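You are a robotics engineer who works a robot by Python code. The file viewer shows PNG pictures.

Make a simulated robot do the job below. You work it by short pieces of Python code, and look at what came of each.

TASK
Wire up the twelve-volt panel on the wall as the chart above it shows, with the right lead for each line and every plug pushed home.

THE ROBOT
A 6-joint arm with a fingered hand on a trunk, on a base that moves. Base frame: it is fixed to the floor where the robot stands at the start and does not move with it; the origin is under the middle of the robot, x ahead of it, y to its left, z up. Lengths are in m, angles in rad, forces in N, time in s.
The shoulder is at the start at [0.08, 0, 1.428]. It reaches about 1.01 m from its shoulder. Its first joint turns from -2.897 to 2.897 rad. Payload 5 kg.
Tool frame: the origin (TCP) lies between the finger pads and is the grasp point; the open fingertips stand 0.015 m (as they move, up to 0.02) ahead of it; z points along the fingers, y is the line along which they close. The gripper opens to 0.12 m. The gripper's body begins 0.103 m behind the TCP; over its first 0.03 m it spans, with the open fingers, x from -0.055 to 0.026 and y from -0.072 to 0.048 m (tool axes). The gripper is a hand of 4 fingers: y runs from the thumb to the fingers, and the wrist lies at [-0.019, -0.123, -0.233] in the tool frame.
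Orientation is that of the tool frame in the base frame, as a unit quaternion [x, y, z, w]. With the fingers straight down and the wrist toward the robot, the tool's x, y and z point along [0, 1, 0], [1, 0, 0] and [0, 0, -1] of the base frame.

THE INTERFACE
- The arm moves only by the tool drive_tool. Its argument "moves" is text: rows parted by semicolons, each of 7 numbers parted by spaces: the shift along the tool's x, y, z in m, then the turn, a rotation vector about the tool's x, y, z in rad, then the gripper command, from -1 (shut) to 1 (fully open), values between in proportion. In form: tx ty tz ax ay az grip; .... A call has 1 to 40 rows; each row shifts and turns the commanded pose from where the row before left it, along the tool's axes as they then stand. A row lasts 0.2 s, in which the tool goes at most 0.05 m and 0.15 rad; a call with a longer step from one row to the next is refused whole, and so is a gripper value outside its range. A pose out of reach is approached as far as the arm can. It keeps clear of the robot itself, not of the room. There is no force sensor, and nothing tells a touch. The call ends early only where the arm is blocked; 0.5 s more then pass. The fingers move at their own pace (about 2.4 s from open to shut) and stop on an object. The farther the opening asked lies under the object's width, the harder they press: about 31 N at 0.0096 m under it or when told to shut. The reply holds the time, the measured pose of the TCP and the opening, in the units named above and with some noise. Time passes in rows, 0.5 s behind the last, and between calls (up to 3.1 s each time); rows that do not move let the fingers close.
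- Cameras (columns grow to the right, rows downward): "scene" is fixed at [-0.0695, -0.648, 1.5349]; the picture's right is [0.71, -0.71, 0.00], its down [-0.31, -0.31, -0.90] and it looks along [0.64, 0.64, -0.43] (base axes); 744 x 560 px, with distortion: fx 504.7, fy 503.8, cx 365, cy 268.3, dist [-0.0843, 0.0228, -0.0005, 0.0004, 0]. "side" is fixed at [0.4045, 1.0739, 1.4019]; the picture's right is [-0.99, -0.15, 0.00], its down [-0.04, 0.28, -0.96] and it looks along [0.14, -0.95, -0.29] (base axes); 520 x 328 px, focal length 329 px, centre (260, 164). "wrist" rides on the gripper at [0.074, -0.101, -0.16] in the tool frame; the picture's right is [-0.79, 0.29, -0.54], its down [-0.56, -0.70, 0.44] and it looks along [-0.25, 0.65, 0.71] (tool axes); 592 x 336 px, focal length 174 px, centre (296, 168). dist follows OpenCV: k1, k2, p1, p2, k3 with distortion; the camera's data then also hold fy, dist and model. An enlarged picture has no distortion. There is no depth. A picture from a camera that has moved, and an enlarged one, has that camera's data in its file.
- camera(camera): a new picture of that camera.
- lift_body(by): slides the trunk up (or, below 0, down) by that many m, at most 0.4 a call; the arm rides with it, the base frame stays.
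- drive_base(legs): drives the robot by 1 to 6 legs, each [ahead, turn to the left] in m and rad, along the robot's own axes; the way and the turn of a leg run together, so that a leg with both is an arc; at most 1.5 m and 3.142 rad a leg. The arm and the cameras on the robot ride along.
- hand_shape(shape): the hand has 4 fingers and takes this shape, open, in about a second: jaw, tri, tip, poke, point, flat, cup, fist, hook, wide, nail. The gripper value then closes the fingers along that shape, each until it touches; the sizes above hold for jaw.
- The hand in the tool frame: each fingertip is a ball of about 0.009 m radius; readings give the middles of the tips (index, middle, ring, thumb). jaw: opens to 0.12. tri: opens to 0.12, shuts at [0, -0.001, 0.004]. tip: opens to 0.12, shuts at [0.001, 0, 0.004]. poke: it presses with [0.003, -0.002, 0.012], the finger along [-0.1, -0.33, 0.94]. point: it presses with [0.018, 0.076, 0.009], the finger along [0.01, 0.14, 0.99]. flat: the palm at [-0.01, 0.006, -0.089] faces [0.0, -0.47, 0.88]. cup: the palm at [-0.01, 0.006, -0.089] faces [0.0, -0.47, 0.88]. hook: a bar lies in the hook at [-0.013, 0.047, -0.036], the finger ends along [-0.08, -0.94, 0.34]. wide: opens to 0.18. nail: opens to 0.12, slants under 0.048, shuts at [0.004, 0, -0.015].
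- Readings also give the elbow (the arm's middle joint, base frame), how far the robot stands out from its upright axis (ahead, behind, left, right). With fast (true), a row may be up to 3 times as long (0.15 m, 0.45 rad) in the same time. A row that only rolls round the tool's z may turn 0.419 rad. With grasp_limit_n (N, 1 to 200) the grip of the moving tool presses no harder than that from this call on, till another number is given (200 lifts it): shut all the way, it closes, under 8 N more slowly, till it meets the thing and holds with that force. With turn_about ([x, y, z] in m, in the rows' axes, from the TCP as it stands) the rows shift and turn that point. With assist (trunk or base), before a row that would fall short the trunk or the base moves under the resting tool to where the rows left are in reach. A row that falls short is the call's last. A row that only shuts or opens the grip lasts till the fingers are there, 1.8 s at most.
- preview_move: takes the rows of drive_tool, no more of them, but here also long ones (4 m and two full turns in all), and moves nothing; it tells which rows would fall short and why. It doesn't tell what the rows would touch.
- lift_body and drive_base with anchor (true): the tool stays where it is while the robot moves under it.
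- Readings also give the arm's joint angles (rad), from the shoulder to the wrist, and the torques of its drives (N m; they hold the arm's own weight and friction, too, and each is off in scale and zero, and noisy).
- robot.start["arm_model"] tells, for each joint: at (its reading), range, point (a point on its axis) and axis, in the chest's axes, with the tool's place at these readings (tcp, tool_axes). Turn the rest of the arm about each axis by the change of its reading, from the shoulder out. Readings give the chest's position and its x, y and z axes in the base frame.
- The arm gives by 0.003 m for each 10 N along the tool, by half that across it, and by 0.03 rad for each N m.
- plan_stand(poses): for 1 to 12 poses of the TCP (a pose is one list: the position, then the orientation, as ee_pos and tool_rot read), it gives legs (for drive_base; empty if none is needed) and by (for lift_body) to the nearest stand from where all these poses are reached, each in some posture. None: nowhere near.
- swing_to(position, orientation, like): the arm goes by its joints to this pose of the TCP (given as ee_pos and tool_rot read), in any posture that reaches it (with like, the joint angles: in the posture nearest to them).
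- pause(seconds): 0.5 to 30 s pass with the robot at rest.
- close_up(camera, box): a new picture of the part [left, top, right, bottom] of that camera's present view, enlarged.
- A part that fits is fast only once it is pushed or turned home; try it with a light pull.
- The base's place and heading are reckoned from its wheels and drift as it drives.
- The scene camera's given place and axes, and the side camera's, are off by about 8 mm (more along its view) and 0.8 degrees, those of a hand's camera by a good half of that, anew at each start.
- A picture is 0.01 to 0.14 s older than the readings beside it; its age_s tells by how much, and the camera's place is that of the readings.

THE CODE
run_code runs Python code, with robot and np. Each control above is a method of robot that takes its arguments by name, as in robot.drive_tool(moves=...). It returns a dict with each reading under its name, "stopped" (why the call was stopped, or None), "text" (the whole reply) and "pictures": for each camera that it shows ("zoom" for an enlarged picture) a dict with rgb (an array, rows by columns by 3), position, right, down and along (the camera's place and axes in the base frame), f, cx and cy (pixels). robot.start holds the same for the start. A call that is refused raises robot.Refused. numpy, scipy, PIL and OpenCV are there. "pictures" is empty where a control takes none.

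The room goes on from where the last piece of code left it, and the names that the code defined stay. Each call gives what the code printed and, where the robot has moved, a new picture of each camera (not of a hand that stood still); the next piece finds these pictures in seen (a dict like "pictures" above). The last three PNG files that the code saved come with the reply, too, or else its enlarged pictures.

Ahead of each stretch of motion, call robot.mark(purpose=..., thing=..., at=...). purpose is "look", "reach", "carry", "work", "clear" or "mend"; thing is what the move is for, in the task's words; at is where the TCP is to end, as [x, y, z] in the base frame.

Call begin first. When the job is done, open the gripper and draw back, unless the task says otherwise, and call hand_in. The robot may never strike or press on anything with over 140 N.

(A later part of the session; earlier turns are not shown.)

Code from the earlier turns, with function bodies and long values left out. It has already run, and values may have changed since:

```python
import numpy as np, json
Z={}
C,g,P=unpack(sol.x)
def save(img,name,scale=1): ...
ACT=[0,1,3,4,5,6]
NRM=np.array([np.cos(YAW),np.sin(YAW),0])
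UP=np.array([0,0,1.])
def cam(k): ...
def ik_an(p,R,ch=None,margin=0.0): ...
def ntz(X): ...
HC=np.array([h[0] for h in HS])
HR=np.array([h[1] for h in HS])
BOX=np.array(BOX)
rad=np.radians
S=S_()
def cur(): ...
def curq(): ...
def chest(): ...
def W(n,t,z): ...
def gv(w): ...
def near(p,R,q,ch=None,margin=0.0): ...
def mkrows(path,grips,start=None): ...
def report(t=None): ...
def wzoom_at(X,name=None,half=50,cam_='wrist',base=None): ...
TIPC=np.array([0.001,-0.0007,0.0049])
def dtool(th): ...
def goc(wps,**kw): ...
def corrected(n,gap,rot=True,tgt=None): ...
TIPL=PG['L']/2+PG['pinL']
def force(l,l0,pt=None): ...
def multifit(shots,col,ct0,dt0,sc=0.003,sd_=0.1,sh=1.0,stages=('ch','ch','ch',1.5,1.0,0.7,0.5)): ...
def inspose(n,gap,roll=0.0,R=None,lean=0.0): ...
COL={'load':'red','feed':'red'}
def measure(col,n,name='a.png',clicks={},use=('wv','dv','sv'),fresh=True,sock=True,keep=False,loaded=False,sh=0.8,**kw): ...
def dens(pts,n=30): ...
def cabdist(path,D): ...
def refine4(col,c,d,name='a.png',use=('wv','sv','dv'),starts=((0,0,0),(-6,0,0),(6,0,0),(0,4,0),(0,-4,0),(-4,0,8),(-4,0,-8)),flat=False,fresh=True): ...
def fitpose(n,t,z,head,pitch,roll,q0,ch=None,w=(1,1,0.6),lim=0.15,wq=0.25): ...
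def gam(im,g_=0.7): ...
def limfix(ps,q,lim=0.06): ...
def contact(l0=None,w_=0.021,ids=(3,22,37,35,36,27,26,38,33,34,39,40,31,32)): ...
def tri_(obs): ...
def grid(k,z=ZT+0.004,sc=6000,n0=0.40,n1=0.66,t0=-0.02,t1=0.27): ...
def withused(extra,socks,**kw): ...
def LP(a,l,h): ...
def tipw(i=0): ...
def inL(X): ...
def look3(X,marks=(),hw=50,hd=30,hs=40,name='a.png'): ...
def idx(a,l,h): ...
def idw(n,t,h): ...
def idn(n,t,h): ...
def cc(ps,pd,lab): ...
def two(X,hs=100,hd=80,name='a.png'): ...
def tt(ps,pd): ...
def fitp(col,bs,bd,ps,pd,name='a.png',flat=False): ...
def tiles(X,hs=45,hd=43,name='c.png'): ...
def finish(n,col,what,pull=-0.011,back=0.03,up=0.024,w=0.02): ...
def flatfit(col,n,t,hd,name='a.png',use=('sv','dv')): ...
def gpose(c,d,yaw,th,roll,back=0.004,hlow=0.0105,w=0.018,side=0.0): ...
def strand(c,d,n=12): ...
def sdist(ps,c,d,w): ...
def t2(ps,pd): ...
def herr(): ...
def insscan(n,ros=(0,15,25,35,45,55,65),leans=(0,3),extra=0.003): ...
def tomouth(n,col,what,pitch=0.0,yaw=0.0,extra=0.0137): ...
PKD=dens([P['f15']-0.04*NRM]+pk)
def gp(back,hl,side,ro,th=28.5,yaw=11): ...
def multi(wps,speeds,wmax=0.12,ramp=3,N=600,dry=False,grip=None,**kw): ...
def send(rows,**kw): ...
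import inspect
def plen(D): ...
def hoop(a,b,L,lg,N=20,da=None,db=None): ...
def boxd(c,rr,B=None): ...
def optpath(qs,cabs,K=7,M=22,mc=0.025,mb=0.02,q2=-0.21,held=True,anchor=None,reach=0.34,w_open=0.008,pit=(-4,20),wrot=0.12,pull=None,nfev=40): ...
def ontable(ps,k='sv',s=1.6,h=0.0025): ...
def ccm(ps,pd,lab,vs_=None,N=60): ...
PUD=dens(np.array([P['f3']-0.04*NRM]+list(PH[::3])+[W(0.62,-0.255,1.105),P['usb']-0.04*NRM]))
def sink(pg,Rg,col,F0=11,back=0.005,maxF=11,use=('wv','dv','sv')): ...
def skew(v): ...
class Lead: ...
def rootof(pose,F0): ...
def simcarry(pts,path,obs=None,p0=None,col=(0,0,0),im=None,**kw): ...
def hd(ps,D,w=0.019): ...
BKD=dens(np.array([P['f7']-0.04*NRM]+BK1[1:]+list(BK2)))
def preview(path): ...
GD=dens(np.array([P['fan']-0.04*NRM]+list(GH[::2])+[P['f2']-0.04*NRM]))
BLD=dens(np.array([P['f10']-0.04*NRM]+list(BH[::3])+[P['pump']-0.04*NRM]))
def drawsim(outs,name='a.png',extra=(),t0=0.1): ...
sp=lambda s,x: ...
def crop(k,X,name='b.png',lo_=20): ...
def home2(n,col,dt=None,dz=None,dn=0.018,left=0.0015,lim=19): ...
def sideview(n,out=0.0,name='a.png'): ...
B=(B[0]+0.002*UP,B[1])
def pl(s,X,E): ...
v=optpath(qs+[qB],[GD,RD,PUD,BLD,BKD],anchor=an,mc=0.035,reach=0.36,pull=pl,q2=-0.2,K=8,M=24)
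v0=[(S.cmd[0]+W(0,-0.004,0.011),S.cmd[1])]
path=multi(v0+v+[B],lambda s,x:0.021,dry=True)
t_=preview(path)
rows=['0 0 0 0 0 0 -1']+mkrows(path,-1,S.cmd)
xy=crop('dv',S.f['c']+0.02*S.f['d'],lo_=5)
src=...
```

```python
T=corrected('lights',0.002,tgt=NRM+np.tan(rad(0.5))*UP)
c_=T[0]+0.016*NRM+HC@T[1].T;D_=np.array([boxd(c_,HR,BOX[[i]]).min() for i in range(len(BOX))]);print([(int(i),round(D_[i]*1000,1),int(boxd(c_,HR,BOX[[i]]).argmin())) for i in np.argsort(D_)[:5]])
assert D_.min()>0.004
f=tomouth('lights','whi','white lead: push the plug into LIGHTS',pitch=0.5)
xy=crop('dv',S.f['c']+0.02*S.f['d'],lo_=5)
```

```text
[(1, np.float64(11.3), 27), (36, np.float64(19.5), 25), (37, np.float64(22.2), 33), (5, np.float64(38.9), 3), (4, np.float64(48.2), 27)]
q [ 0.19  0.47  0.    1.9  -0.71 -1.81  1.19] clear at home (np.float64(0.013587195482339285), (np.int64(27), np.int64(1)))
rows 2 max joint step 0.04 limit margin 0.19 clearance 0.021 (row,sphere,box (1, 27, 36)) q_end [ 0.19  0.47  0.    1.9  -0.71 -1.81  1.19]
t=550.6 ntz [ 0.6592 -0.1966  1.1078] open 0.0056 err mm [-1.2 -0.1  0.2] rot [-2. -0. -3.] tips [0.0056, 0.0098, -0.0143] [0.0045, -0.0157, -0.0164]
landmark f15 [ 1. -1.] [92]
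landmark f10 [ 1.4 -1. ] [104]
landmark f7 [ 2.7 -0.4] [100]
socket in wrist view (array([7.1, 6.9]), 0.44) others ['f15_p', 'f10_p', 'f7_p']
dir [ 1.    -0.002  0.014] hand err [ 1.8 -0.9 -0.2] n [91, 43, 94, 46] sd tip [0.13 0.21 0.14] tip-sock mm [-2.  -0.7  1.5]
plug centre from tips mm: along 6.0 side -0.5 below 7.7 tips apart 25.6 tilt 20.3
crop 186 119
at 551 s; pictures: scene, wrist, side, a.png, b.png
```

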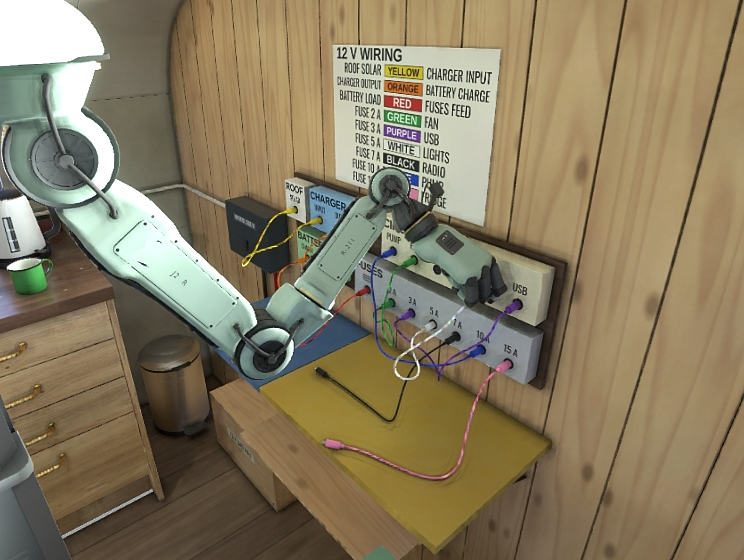

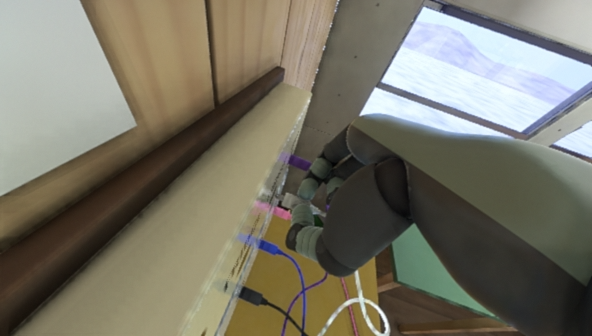

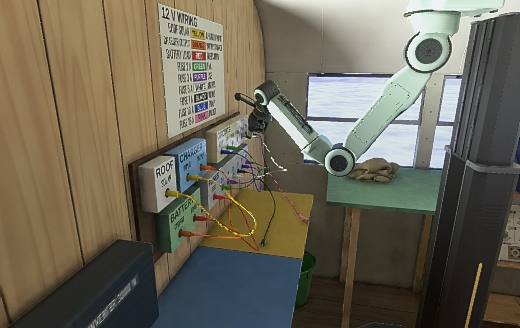

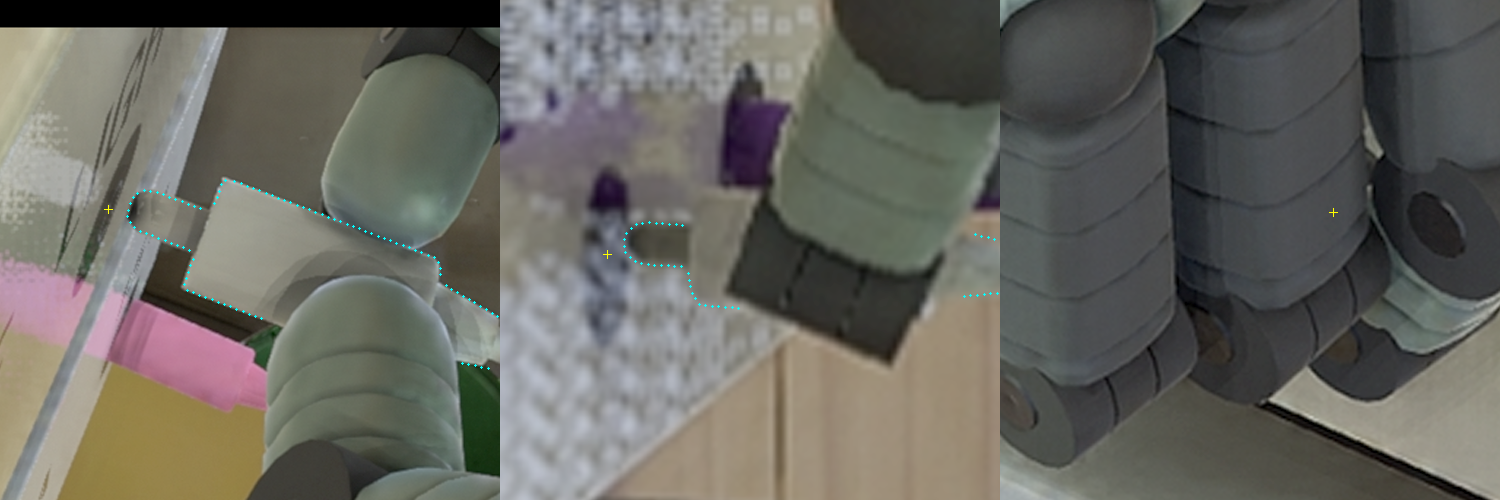

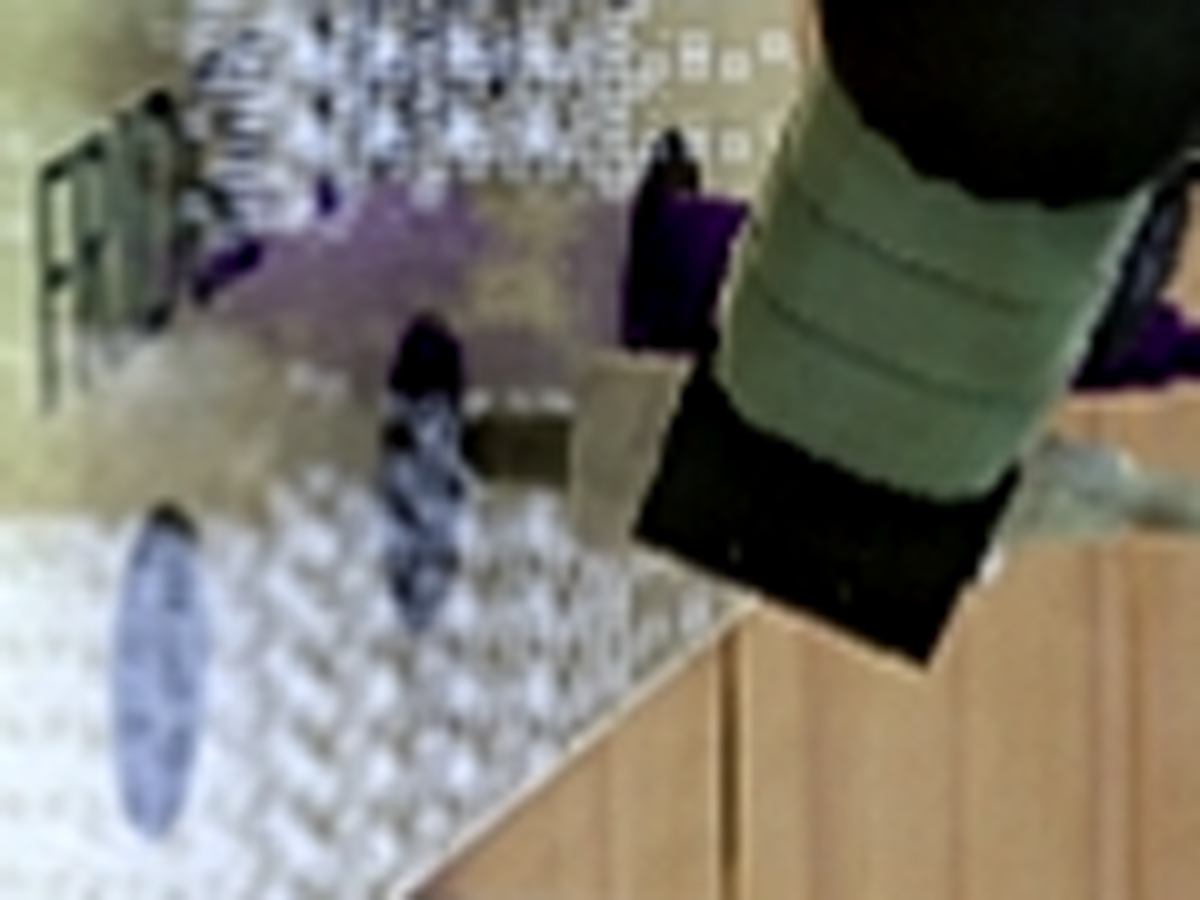

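```python
def home2(n,col,dt=None,dz=None,dn=0.018,left=0.0012,up=0.0008,lim=20):
    e=ntz(S.f['c']+TIPL*S.f['d']-P[n]);S.L0=S.log[-1];p,R=S.cmd;dt=-e[1] if dt is None else dt;dz=-e[2] if dz is None else dz
    goc([(p+W(max(0.0002,-e[0]-0.001),dt,dz),R),(p+W(-e[0]+0.004,dt,dz+up/2),R),(p+W(-e[0]+dn,dt+left,dz+up),R)],vmax=0.003,ramp=1,settle=0,force=True,grasp_limit_n=lim)
    print('force',force(S.log[-1],S.L0)[0]);COL[n]=col;sideview(n,name='b.png')
    wzoom_at(P[n],'wv',half=28);save(gam(Z['wv']['rgb']),'c.png',1.5)
home2('lights','whi',dz=-0.0013,dn=0.0175)
```

```text
rows 7 max joint step 0.01 limit margin 0.20 clearance 0.008 (row,sphere,box (6, 27, 1)) q_end [ 0.18  0.5   0.    1.83 -0.71 -1.79  1.22]
t=552.2 ntz [ 0.674  -0.1947  1.1066] open 0.0044 err mm [-5.9 -0.2 -0.5] rot [ 0.  2. -5.] tips [0.0047, 0.0105, -0.0138] [0.0021, -0.0155, -0.0162]
force [11.2  1.1  2.3]
tips [-19.8 -10.7   7.7] [-22.6  15.3   6.6]
at 552 s; pictures: scene, wrist, side, b.png, c.png
```

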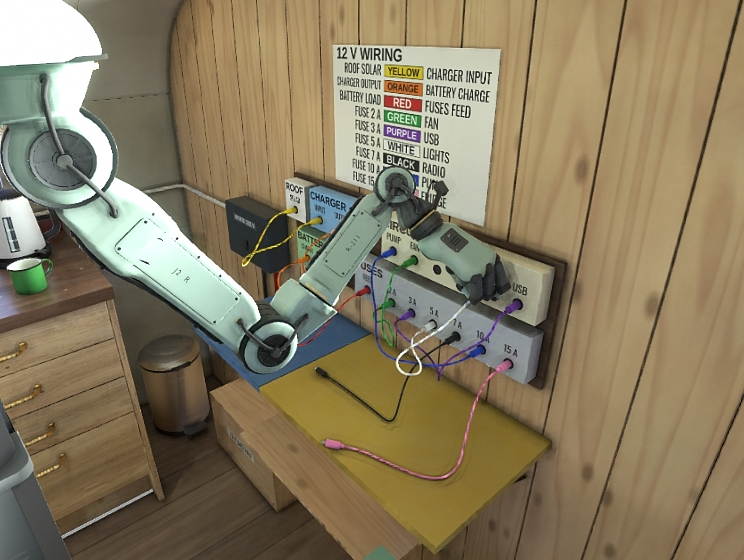

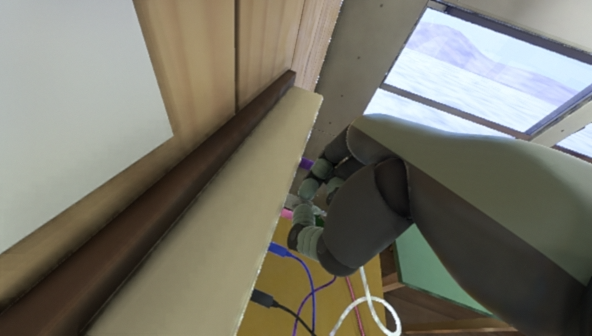

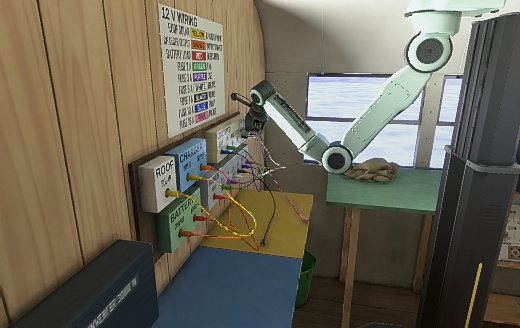

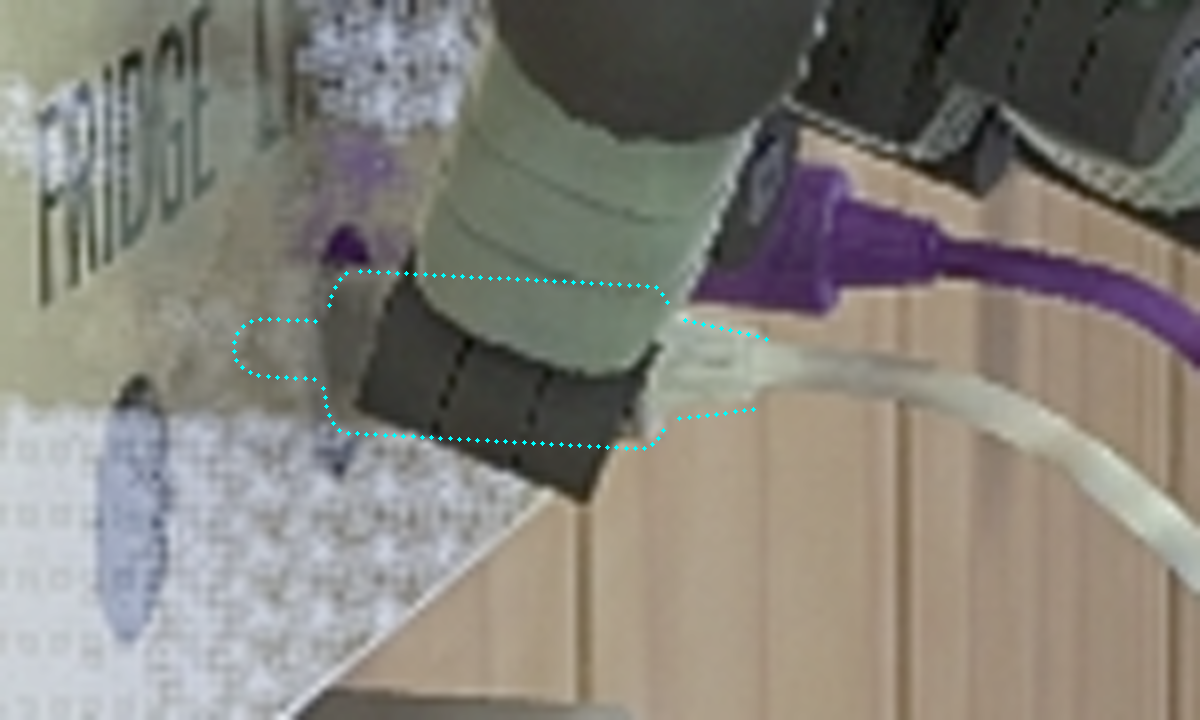

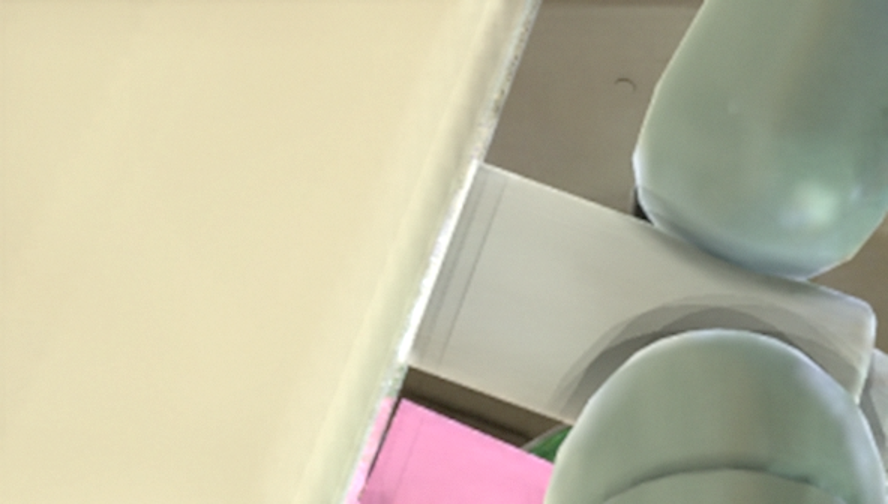

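```python
S.dt=cur()[1].T@NRM;S.ct=cur()[1].T@(P['lights']-0.014*NRM-cur()[0]);print(S.dt,S.ct)
print(finish('lights','whi','white lead in LIGHTS',pull=-0.0105,w=0.018))
sideview('lights',name='c.png')
```

```text
[ 0.934  -0.0152  0.3568] [ 0.0075 -0.001  -0.0056]
rows 4 max joint step 0.01 limit margin 0.20 clearance 0.010 (row,sphere,box (0, 27, 1)) q_end [ 0.18  0.49  0.    1.86 -0.71 -1.8   1.21]
t=553.6 ntz [ 0.671  -0.1948  1.1053] open 0.0039 err mm [ 1.6 -0.3 -1.8] rot [-2. -0. -3.] tips [0.0068, 0.0104, -0.014] [0.0067, -0.0154, -0.0161]
pull force [-2.7  4.9  2.3]
rows 4 max joint step 0.05 limit margin 0.12 clearance 0.021 (row,sphere,box (0, 27, 1)) q_end [ 0.18  0.47  0.    1.99 -0.73 -1.88  1.13]
t=556.4 ntz [ 0.6395 -0.1906  1.1297] open 0.0195 err mm [ 0.2  1.8 -1.3] rot [-8.  4. -3.] tips [0.0041, 0.0192, -0.0146] [0.0029, -0.0184, -0.0154]
(np.float64(0.34), array([ 0.999, -0.013,  0.031]), [95, 44])
True
tips [-55.1 -15.1  32.2] [-56.   22.4  28.8]
at 556 s; pictures: scene, wrist, side, b.png, c.png
```

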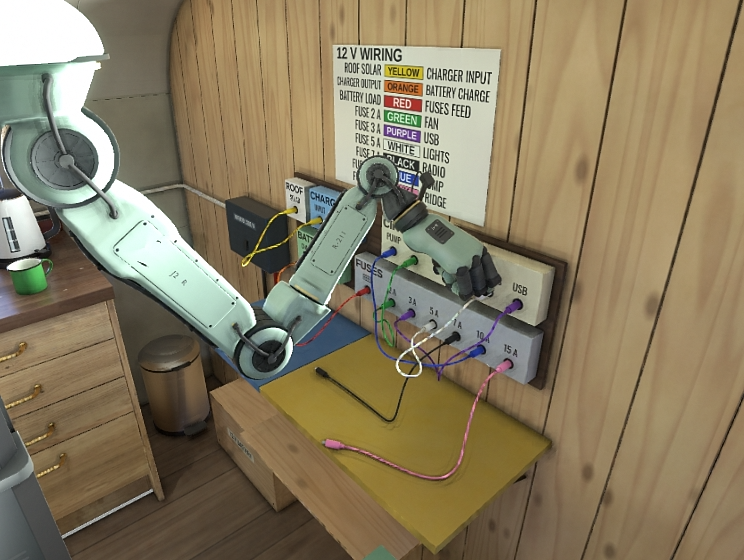

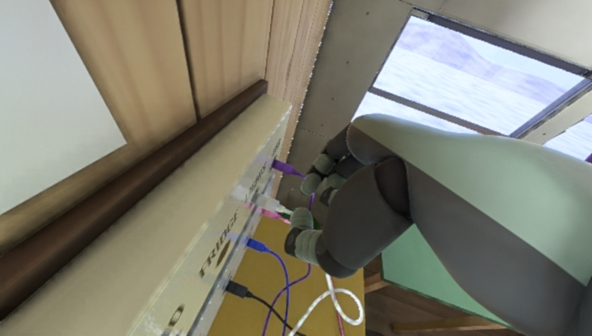

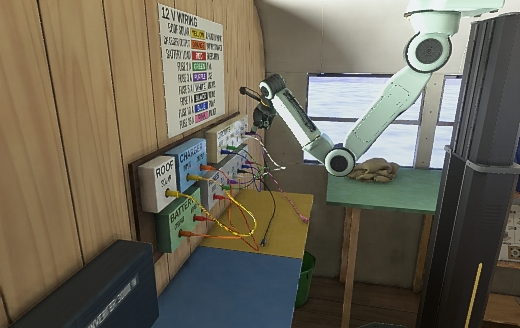

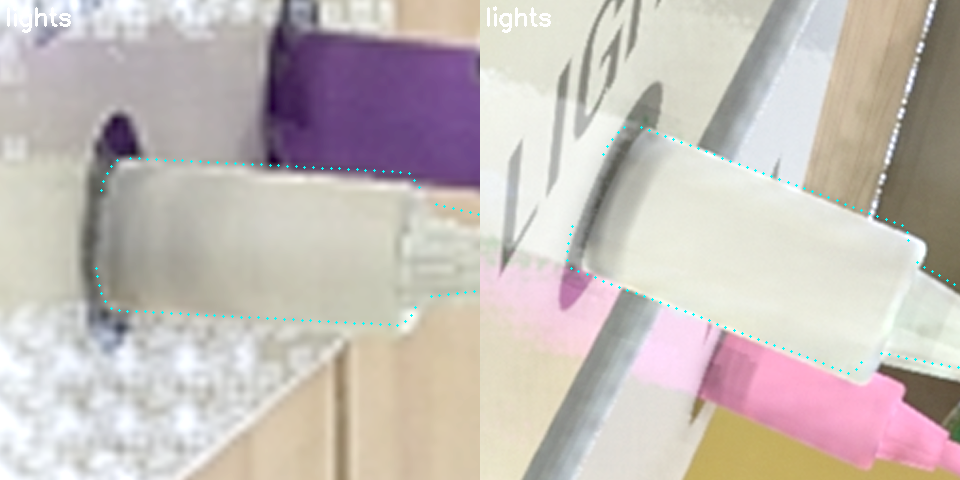

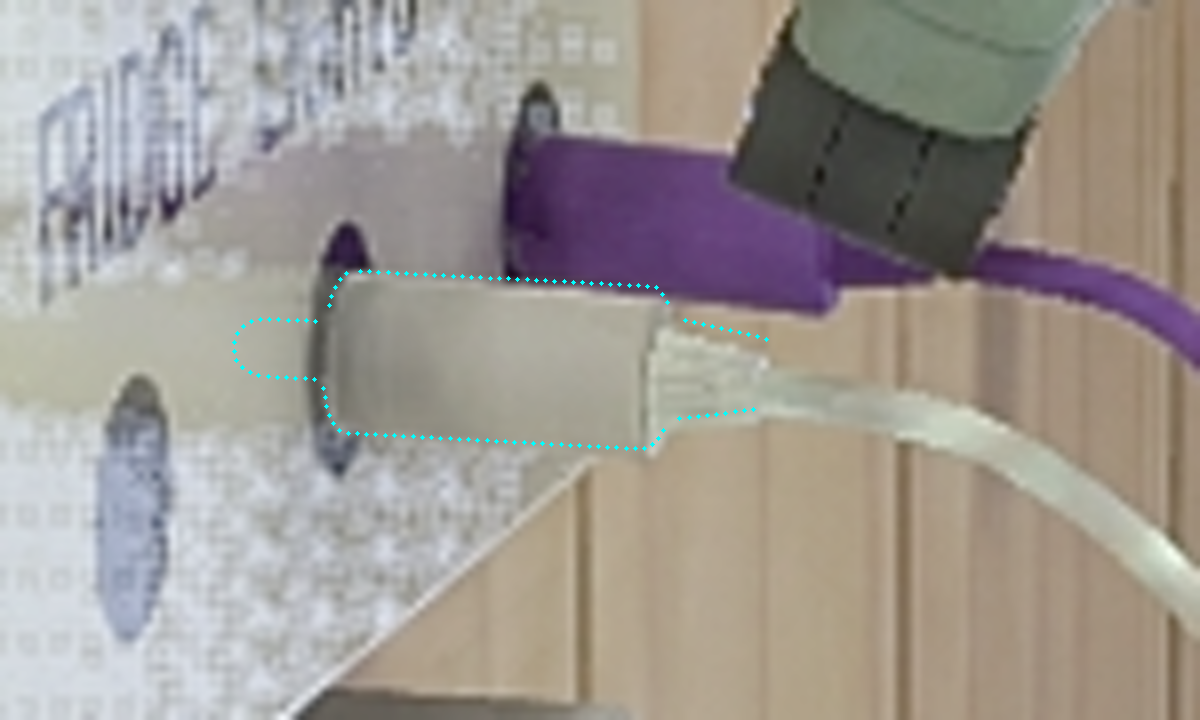

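```python
two(W(0.55,-0.10,0.97),hs=125,hd=75);vs=[cam('sv'),cam('dv')]
```

```text
at 556 s; pictures: a.png, b.png
```

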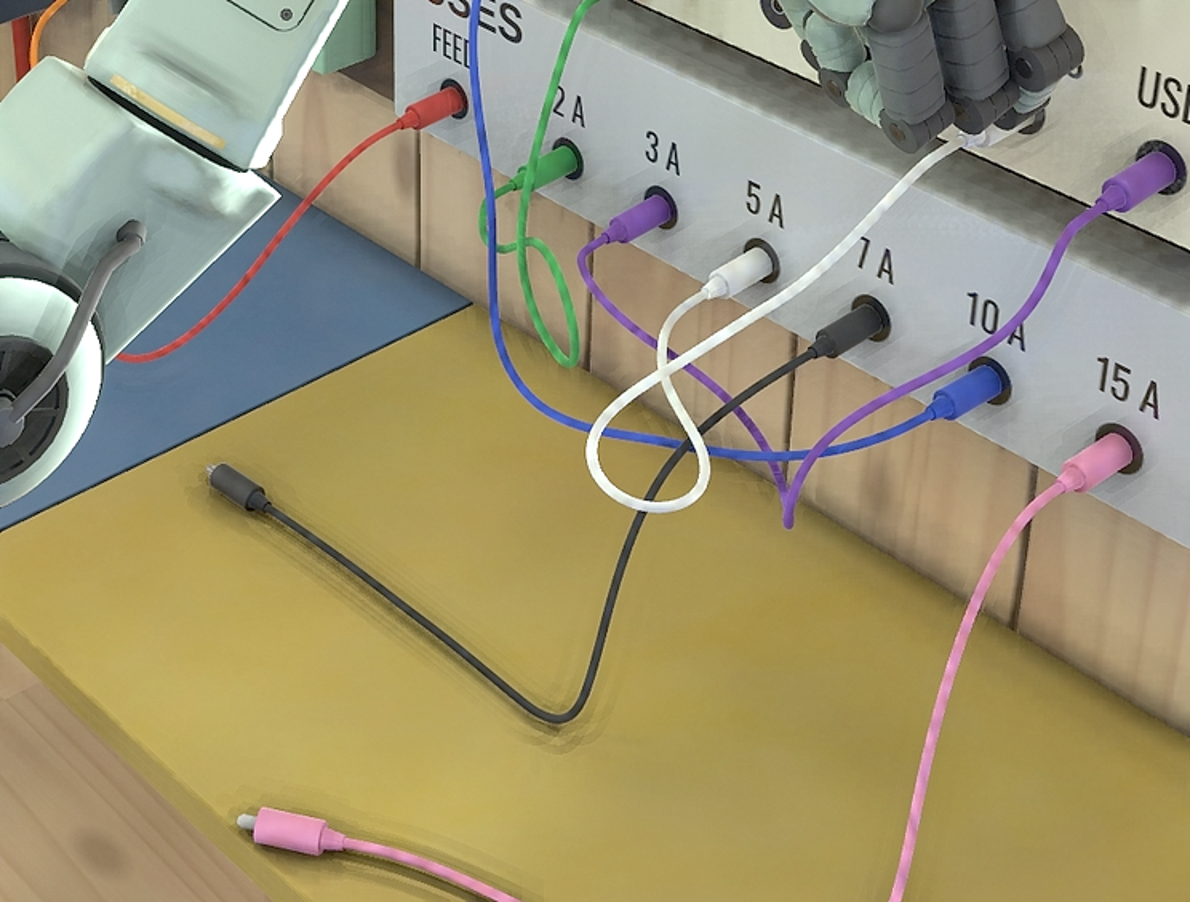

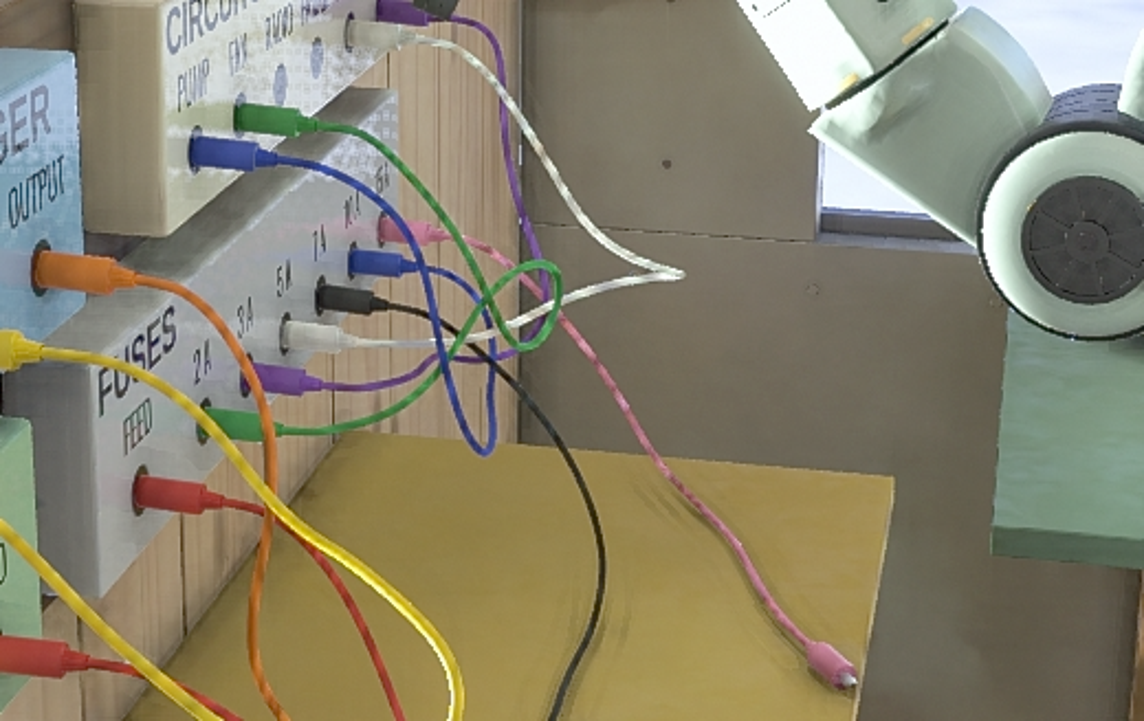

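```python
WH1=ccm([(703,295),(675,315),(662,350),(670,395),(692,430),(704,465),(695,492),(665,508),(630,502),(600,478),(594,440),(620,403),(680,360),(760,310),(830,260),(880,210),(920,168),(958,143)],[(357,343),(410,344),(460,341),(500,328),(540,311),(580,295),(620,283),(660,276),(682,274),(660,268),(625,254),(590,228),(555,180),(520,120),(490,75),(455,48),(418,39)],'whi')
WHD=dens(np.array([P['f5']-0.04*NRM]+list(WH1[::3])+[P['lights']-0.04*NRM]))
BK1=ccm([(812,352),(760,387),(705,428),(665,470),(635,530),(612,600),(595,670),(578,708),(555,718),(520,700),(450,645),(370,583),(300,530),(268,508)],[(388,305),(430,315),(480,350),(525,395),(565,450),(590,510),(602,570),(597,620),(575,670),(553,720)],'bla') if False else None
bk0=ontable([(237,487)],h=0.007)[0];BK2=ontable([(540,712),(450,645),(370,583),(300,530),(268,508)]);print(ntz(bk0),[ntz(x).round(3).tolist() for x in BK2])
ck,dk=flatfit('pin',0.4091,-0.0715,118.5,name='b.png')
ck2,dk2=flatfit('bla',*ntz(bk0)[:2],87,name='c.png')
for th in (24,27,30):
  for yaw in (0,-10):
    ps=gpose(ck,dk,yaw,th,-1,back=0.0055,hlow=0.0098,w=0.02);sol=[q for q in ik_an(*ps,chest(),0.05) if q[5]<0]
    print(th,yaw,sol[0][ACT].round(2),near(ps[0]+0.02*UP,ps[1],sol[0])[ACT].round(2),cabdist([ps,(ps[0]+0.02*UP,ps[1])],WHD),cabdist([ps],BKD))
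```

```text
whi len 0.433 maxerr 0.0031 [[655, -65, 982], [620, -75, 981], [590, -101, 984], [564, -149, 985], [532, -172, 992], [503, -157, 1002], [524, -134, 1015], [552, -143, 1030], [574, -160, 1050], [593, -177, 1073], [614, -188, 1096], [647, -191, 1112]]
[0.5325 0.1305 0.8265] [[0.539, -0.084, 0.822], [0.538, -0.025, 0.822], [0.539, 0.033, 0.822], [0.539, 0.087, 0.822], [0.537, 0.111, 0.822]]
at [ 0.4091 -0.0716  0.8267] moved [-0.  -0.1  0.2] heading 118.6 pitch -0.2 n [124, 59] wrist offs [-0. -0.]
at [0.5318 0.1297 0.8266] moved [-0.6 -0.8  0.1] heading 89.3 pitch -0.2 n [90, 66] wrist offs [ 0. -0.]
24 0 [ 0.77 -0.02  1.67  0.77 -1.75 -1.02] [ 0.77 -0.02  1.73  0.78 -1.79 -0.98] [0.084, 0.076] [0.047]
24 -10 [ 0.79 -0.09  1.74  0.77 -1.65 -0.91] [ 0.79 -0.09  1.8   0.78 -1.69 -0.87] [0.099, 0.084] [0.058]
27 0 [ 0.77  0.01  1.62  0.79 -1.78 -1.01] [ 0.77  0.    1.68  0.8  -1.82 -0.96] [0.084, 0.076] [0.045]
27 -10 [ 0.81 -0.06  1.7   0.8  -1.68 -0.9 ] [ 0.81 -0.06  1.76  0.8  -1.72 -0.86] [0.099, 0.086] [0.057]
30 0 [ 0.78  0.03  1.58  0.81 -1.8  -0.99] [ 0.78  0.03  1.64  0.82 -1.84 -0.95] [0.085, 0.076] [0.044]
30 -10 [ 0.82 -0.04  1.66  0.82 -1.71 -0.89] [ 0.82 -0.04  1.72  0.83 -1.75 -0.84] [0.1, 0.087] [0.056]
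at 556 s; pictures: b.png, c.png
```

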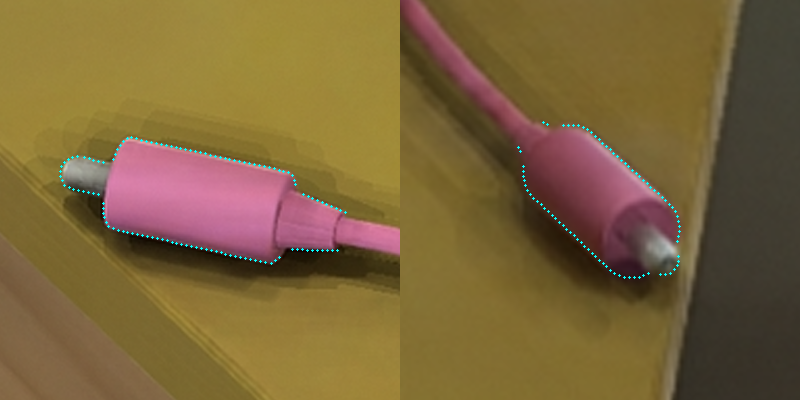

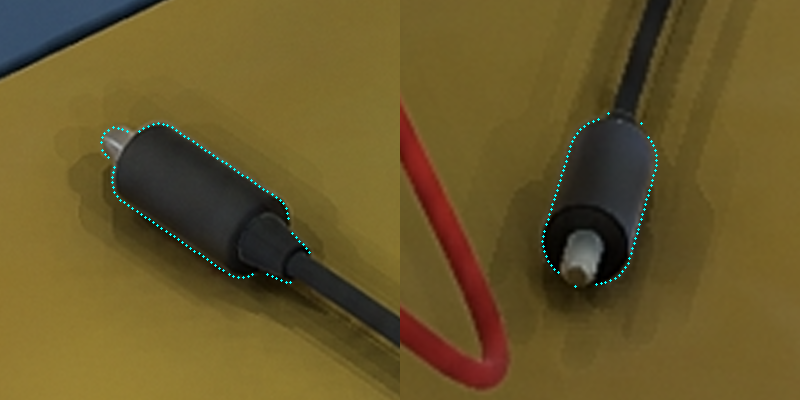

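```python
BKD=dens(np.array([P['f7']-0.04*NRM,W(0.623,-0.123,0.974),W(0.593,-0.119,0.957),W(0.57,-0.118,0.93),W(0.55,-0.117,0.89),W(0.538,-0.11,0.85)]+list(BK2)))
S.th=rad(29);S.dt=dtool(S.th);S.ct=TIPC+0.005*S.dt+0.005*np.array([-np.sin(S.th),0,np.cos(S.th)])
pg,Rg=gpose(ck,dk,0,29,-1,back=0.0058,hlow=0.0098,w=0.02);A=(pg+0.02*UP,Rg);qA=[q for q in ik_an(*A,chest(),0.05) if q[5]<0][0]
q=curq();qs=[q]
for vv in [(0.54,-0.19,1.13,15,0,0),(0.45,-0.16,1.07,55,0,5),(0.42,-0.11,0.96,95,0,5)]:
    q,_=fitpose(*vv,q);qs.append(q)
CAB=[GD,PUD,BLD,PKD,BKD,WHD]
v=optpath(qs+[qA],CAB,held=False,w_open=0.02,mc=0.03,K=7,M=22,q2=-0.2)
path=multi(v+[A],lambda s,x:0.03,wmax=0.13,dry=True);t_=preview(path)
```

```text
[ 0.18  0.46  1.99 -0.74 -1.88  1.13] [ 0.64  -0.192  1.14 ] head -5 pitch -8 roll -6 cab 30(36) box 27(35)
[ 0.25  0.39  2.12 -0.6  -1.91  1.  ] [ 0.605 -0.19   1.124] head 3 pitch -11 roll -2 cab 30(35) box 44(35)
[ 0.33  0.31  2.21 -0.44 -1.93  0.86] [ 0.57  -0.188  1.102] head 12 pitch -13 roll 1 cab 36(35) box 72(25)
[ 0.42  0.23  2.26 -0.27 -1.93  0.73] [ 0.538 -0.186  1.075] head 21 pitch -15 roll 5 cab 49(35) box 94(25)
[ 0.52  0.16  2.28 -0.1  -1.92  0.59] [ 0.507 -0.183  1.047] head 31 pitch -16 roll 9 cab 47(36) box 122(25)
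[ 0.62  0.1   2.26  0.06 -1.91  0.44] [ 0.478 -0.178  1.017] head 41 pitch -15 roll 14 cab 30(35) box 142(8)
[ 0.71  0.06  2.22  0.22 -1.89  0.28] [ 0.454 -0.17   0.987] head 51 pitch -12 roll 17 cab 32(27) box 152(25)
[ 0.78  0.02  2.14  0.38 -1.87  0.09] [ 0.436 -0.157  0.956] head 62 pitch -8 roll 19 cab 35(24) box 126(35)
[ 0.83 -0.    2.04  0.51 -1.85 -0.12] [ 0.422 -0.14   0.927] head 74 pitch -3 roll 18 cab 29(8) box 96(35)
[ 0.83 -0.01  1.92  0.63 -1.84 -0.38] [ 0.415 -0.12   0.898] head 88 pitch -0 roll 14 cab 36(8) box 69(35)
[ 0.81  0.    1.79  0.72 -1.84 -0.66] [ 0.411 -0.097  0.871] head 104 pitch 1 roll 8 cab 38(35) box 44(35)
[ 0.78  0.02  1.65  0.81 -1.84 -0.95] [ 0.41  -0.072  0.844] head 119 pitch -0 roll -1 cab 20(35) box 21(35)
rows 21 max joint step 0.12 limit margin 0.08 clearance 0.025 (row,sphere,box (20, 30, 6)) q_end [ 0.78  0.02  0.    1.65  0.81 -1.84 -0.95]
every row is in reach
fingertips at the last pose, as now bent (base frame): [[0.422, -0.095, 0.849], [0.417, -0.135, 0.877], [0.424, -0.158, 0.875], [0.389, -0.114, 0.849]]
at 556 s; pictures: scene, wrist, side
```

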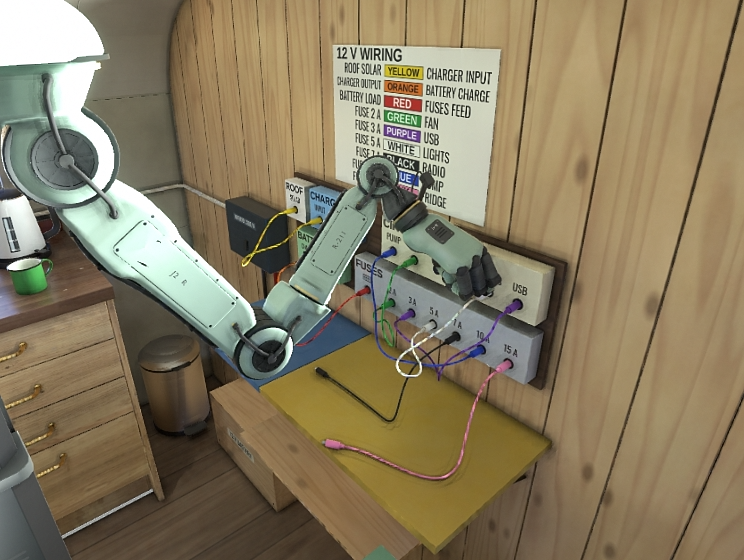

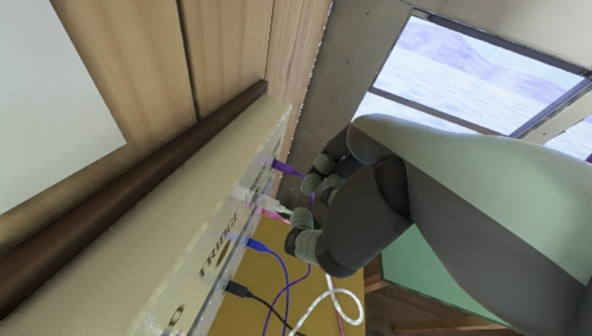

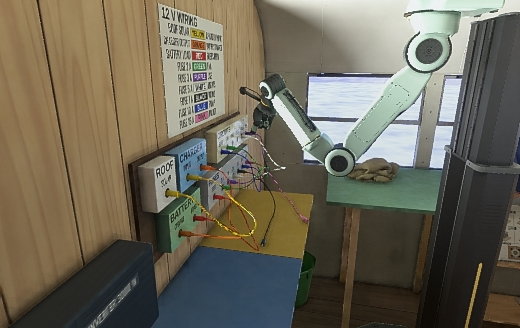

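```python
robot.mark(purpose='reach',thing='pink lead: second plug',at=pg.round(3).tolist())
path=multi(v+[A],lambda s,x:0.03,wmax=0.13,grip=gv(0.0205))
c1,d1=refine4('pin',ck,dk,use=('wv','dv'),flat=True,starts=((0,0,0),(2,0,0),(-2,0,0),(0,1.5,0),(0,-1.5,0)),name='c.png')
m=(tipw(0)+tipw(3))/2;print('along',(c1-m)@d1*1000,'lat',(c1-m)@np.cross(UP,d1)*1000)
```

```text
rows 21 max joint step 0.12 limit margin 0.08 clearance 0.025 (row,sphere,box (20, 30, 6)) q_end [ 0.78  0.02  0.    1.65  0.81 -1.84 -0.95]
t=561.0 ntz [ 0.4088 -0.073   0.8335] open 0.0204 err mm [-1.5 -0.4 -0.6] rot [-5.  1. -2.] tips [0.0041, 0.0192, -0.0146] [0.0027, -0.0202, -0.016]
at [ 0.409  -0.0721  0.8265] moved [-0.  -0.6 -0.1] heading 118.7 pitch -0.4 n [83, 55] wrist offs [-0.4 -0.6]
along 5.136071676186682 lat -1.4412370523471496
at 561 s; pictures: scene, wrist, side, c.png
```

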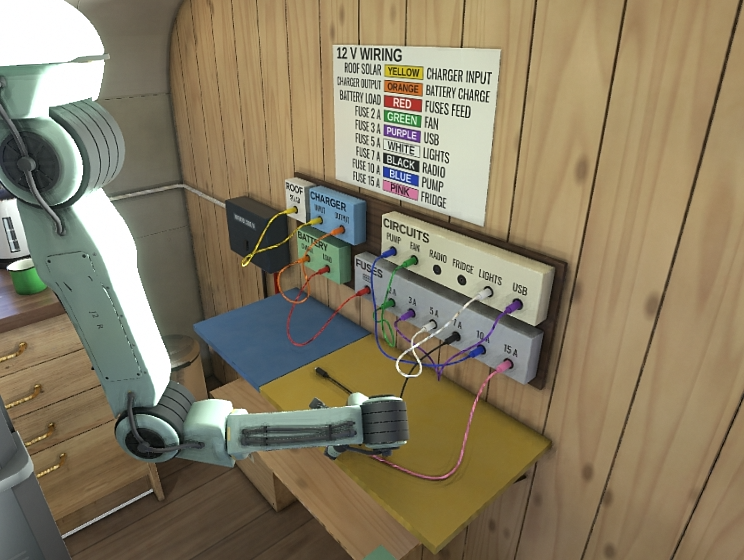

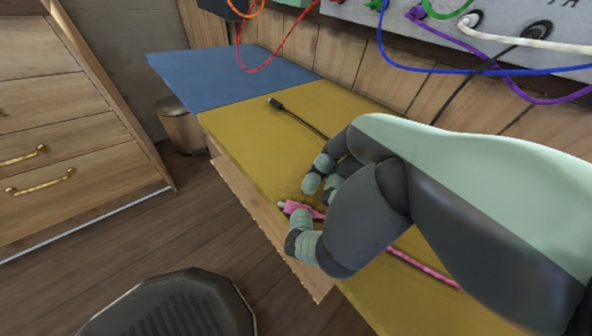

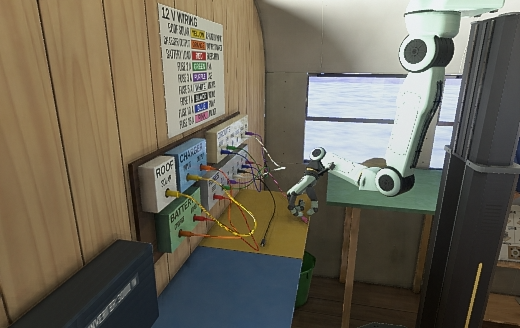

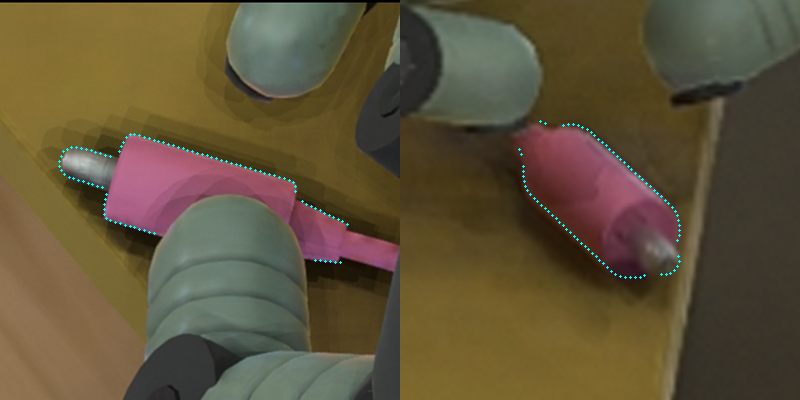

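```python
pg,Rg=gpose(c1,d1,0,29,1,back=0.0052,hlow=0.0098,w=0.02,side=-0.0015)
f=sink(pg,Rg,'pin',use=('wv','dv'))
```

```text
rows 3 max joint step 0.03 limit margin 0.18 clearance 0.004 (row,sphere,box (2, 30, 6)) q_end [ 0.76  0.03  0.    1.6   0.77 -1.8  -0.97]
t=562.1 ntz [ 0.4103 -0.0719  0.8158] open 0.0202 err mm [-0.4  0.2  1. ] rot [-7. -0.  3.] tips [0.0041, 0.0192, -0.0146] [0.0027, -0.0202, -0.016]
force [-0.  -0.9 -2.9] tips over axis [3.7 5. ]
t=562.8 ntz [ 0.4108 -0.072   0.8158] open 0.0111 tips [0.0057, 0.0129, -0.0136] [0.0031, -0.016, -0.0174]
force [-1.5 -1.3 -2.1] tips over plug axis mm [3.7, 6.4]
others []
dir [-0.556  0.831 -0.006] hand err [ 0.8  0.2 -0.2] n [102, 53] sd tip [0.13 0.72 0.41] tip-sock mm None
plug centre from tips mm: along 7.1 side -0.3 below 4.1 tips apart 29.3 tilt 28.9
at 563 s; pictures: scene, wrist, side, a.png
```

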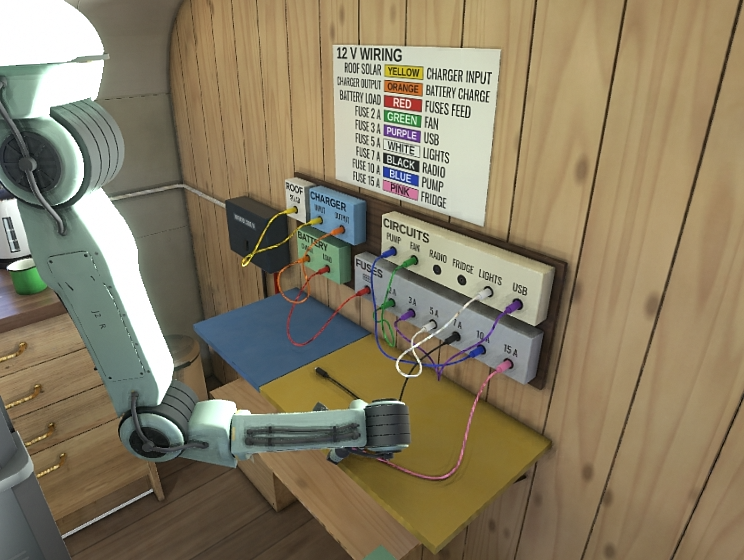

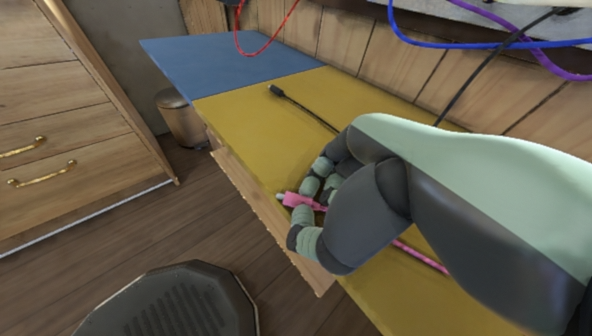

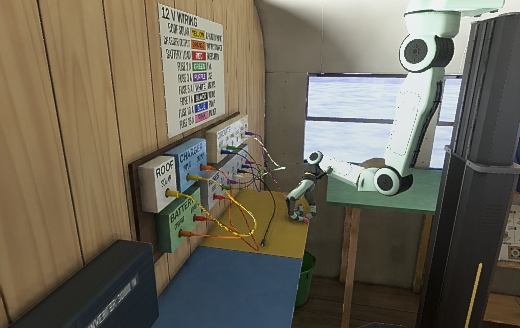

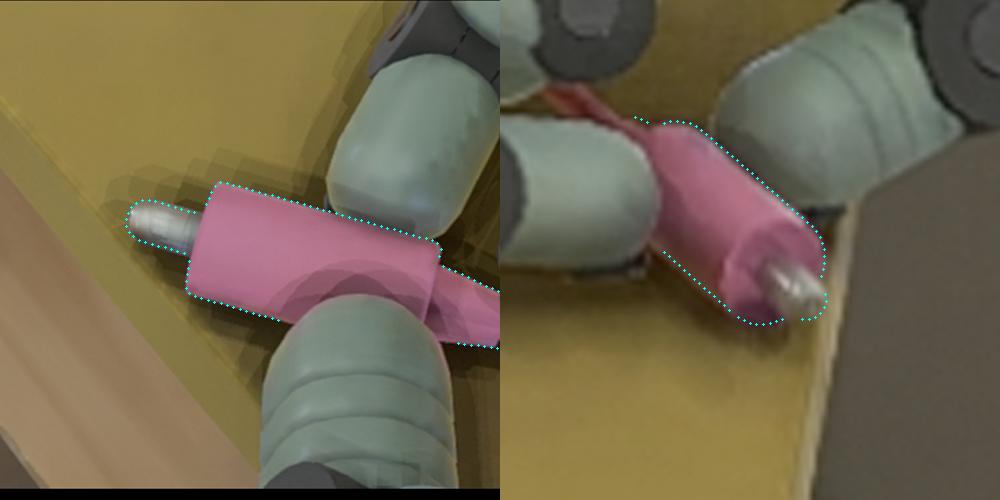

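```python
insscan('fridge',ros=(-20,-10,-5,0,5,10))
B=inspose('fridge',0.018,roll=rad(-5));B=(B[0]+0.002*UP,B[1]);qB=[q for q in ik_an(*B,chest(),0.05) if q[5]<0][0];print(qB.round(2))
q=curq();qs=[q]
for vv in [(0.42,-0.13,0.92,90,5,5),(0.44,-0.19,1.02,55,12,10),(0.50,-0.18,1.10,25,12,5),(0.58,-0.14,1.125,5,5,0)]:
    q,_=fitpose(*vv,q);qs.append(q)
an=P['f15']-0.04*NRM
def pl(s,X,E):
    pt=np.array([np.degrees(np.arcsin(e[3][2])) for e in E]);i=len(s)-2
    return np.r_[(pt-10*np.sin(np.pi*s))*0.01,(ntz(X[i])[1:]-ntz(X[-1])[1:])*15]
v=optpath(qs+[qB],[GD,PUD,BLD,BKD,WHD],anchor=an,mc=0.035,reach=0.36,pull=pl,q2=-0.2,K=8,M=24)
v0=[(S.cmd[0]+W(0.001,-0.004,0.011),S.cmd[1])]
path=multi(v0+v+[B],lambda s,x:0.021,dry=True);t_=preview(path)
```

```text
fridge lean 0  | -20: 12(27,1) | -10: 12(27,1) | -5: 12(27,1) | 0: 9(25,30) | 5: 4(25,30) | 10: -1(25,30)
fridge lean 3  | -20: 12(27,1) | -10: 12(27,1) | -5: 11(25,30) | 0: 6(25,30) | 5: 2(25,30) | 10: -3(25,30)
[ 0.06  0.36  0.    2.02 -0.76 -1.79  1.35]
[ 0.76  0.03  1.61  0.77 -1.81 -0.97] [ 0.408 -0.072  0.827] head 120 pitch -0 roll 1 cab 46(16) box 1(45)
[ 0.8  -0.03  1.79  0.73 -1.78 -0.62] [ 0.411 -0.078  0.862] head 102 pitch 3 roll 7 cab 69(25) box 34(30)
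[ 0.82 -0.09  1.96  0.69 -1.75 -0.27] [ 0.414 -0.084  0.898] head 83 pitch 5 roll 13 cab 47(8) box 64(30)
[ 0.84 -0.14  2.12  0.63 -1.72  0.06] [ 0.419 -0.09   0.933] head 65 pitch 7 roll 16 cab 37(8) box 96(30)
[ 0.82 -0.18  2.26  0.55 -1.69  0.36] [ 0.427 -0.096  0.967] head 49 pitch 8 roll 19 cab 43(24) box 127(30)
[ 0.76 -0.2   2.38  0.45 -1.67  0.62] [ 0.438 -0.101  0.999] head 37 pitch 8 roll 19 cab 35(25) box 159(30)
[ 0.66 -0.18  2.45  0.31 -1.65  0.82] [ 0.458 -0.105  1.029] head 28 pitch 9 roll 17 cab 35(38) box 182(44)
[ 0.54 -0.13  2.48  0.15 -1.66  0.97] [ 0.484 -0.107  1.055] head 23 pitch 9 roll 14 cab 40(27) box 163(25)
[ 0.4  -0.05  2.48 -0.05 -1.67  1.08] [ 0.514 -0.109  1.077] head 19 pitch 8 roll 9 cab 52(27) box 133(25)
[ 0.27  0.04  2.44 -0.25 -1.7   1.16] [ 0.546 -0.111  1.096] head 14 pitch 7 roll 5 cab 51(27) box 106(25)
[ 0.16  0.14  2.35 -0.47 -1.74  1.22] [ 0.579 -0.115  1.111] head 8 pitch 5 roll 0 cab 48(27) box 79(38)
[ 0.08  0.25  2.2  -0.65 -1.77  1.28] [ 0.614 -0.12   1.119] head 2 pitch 2 roll -3 cab 39(38) box 52(38)
[ 0.06  0.36  2.02 -0.76 -1.79  1.35] [ 0.651 -0.129  1.116] head -4 pitch -0 roll -5 cab 26(38) box 18(44)
rows 28 max joint step 0.14 limit margin 0.08 clearance 0.011 (row,sphere,box (0, 30, 6)) q_end [ 0.06  0.36  0.    2.02 -0.76 -1.79  1.35]
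every row is in reach
fingertips at the last pose, as now bent (base frame): [[0.635, -0.186, 1.12], [0.602, -0.164, 1.147], [0.579, -0.157, 1.145], [0.634, -0.157, 1.119]]
at 563 s; pictures: scene, wrist, side
```

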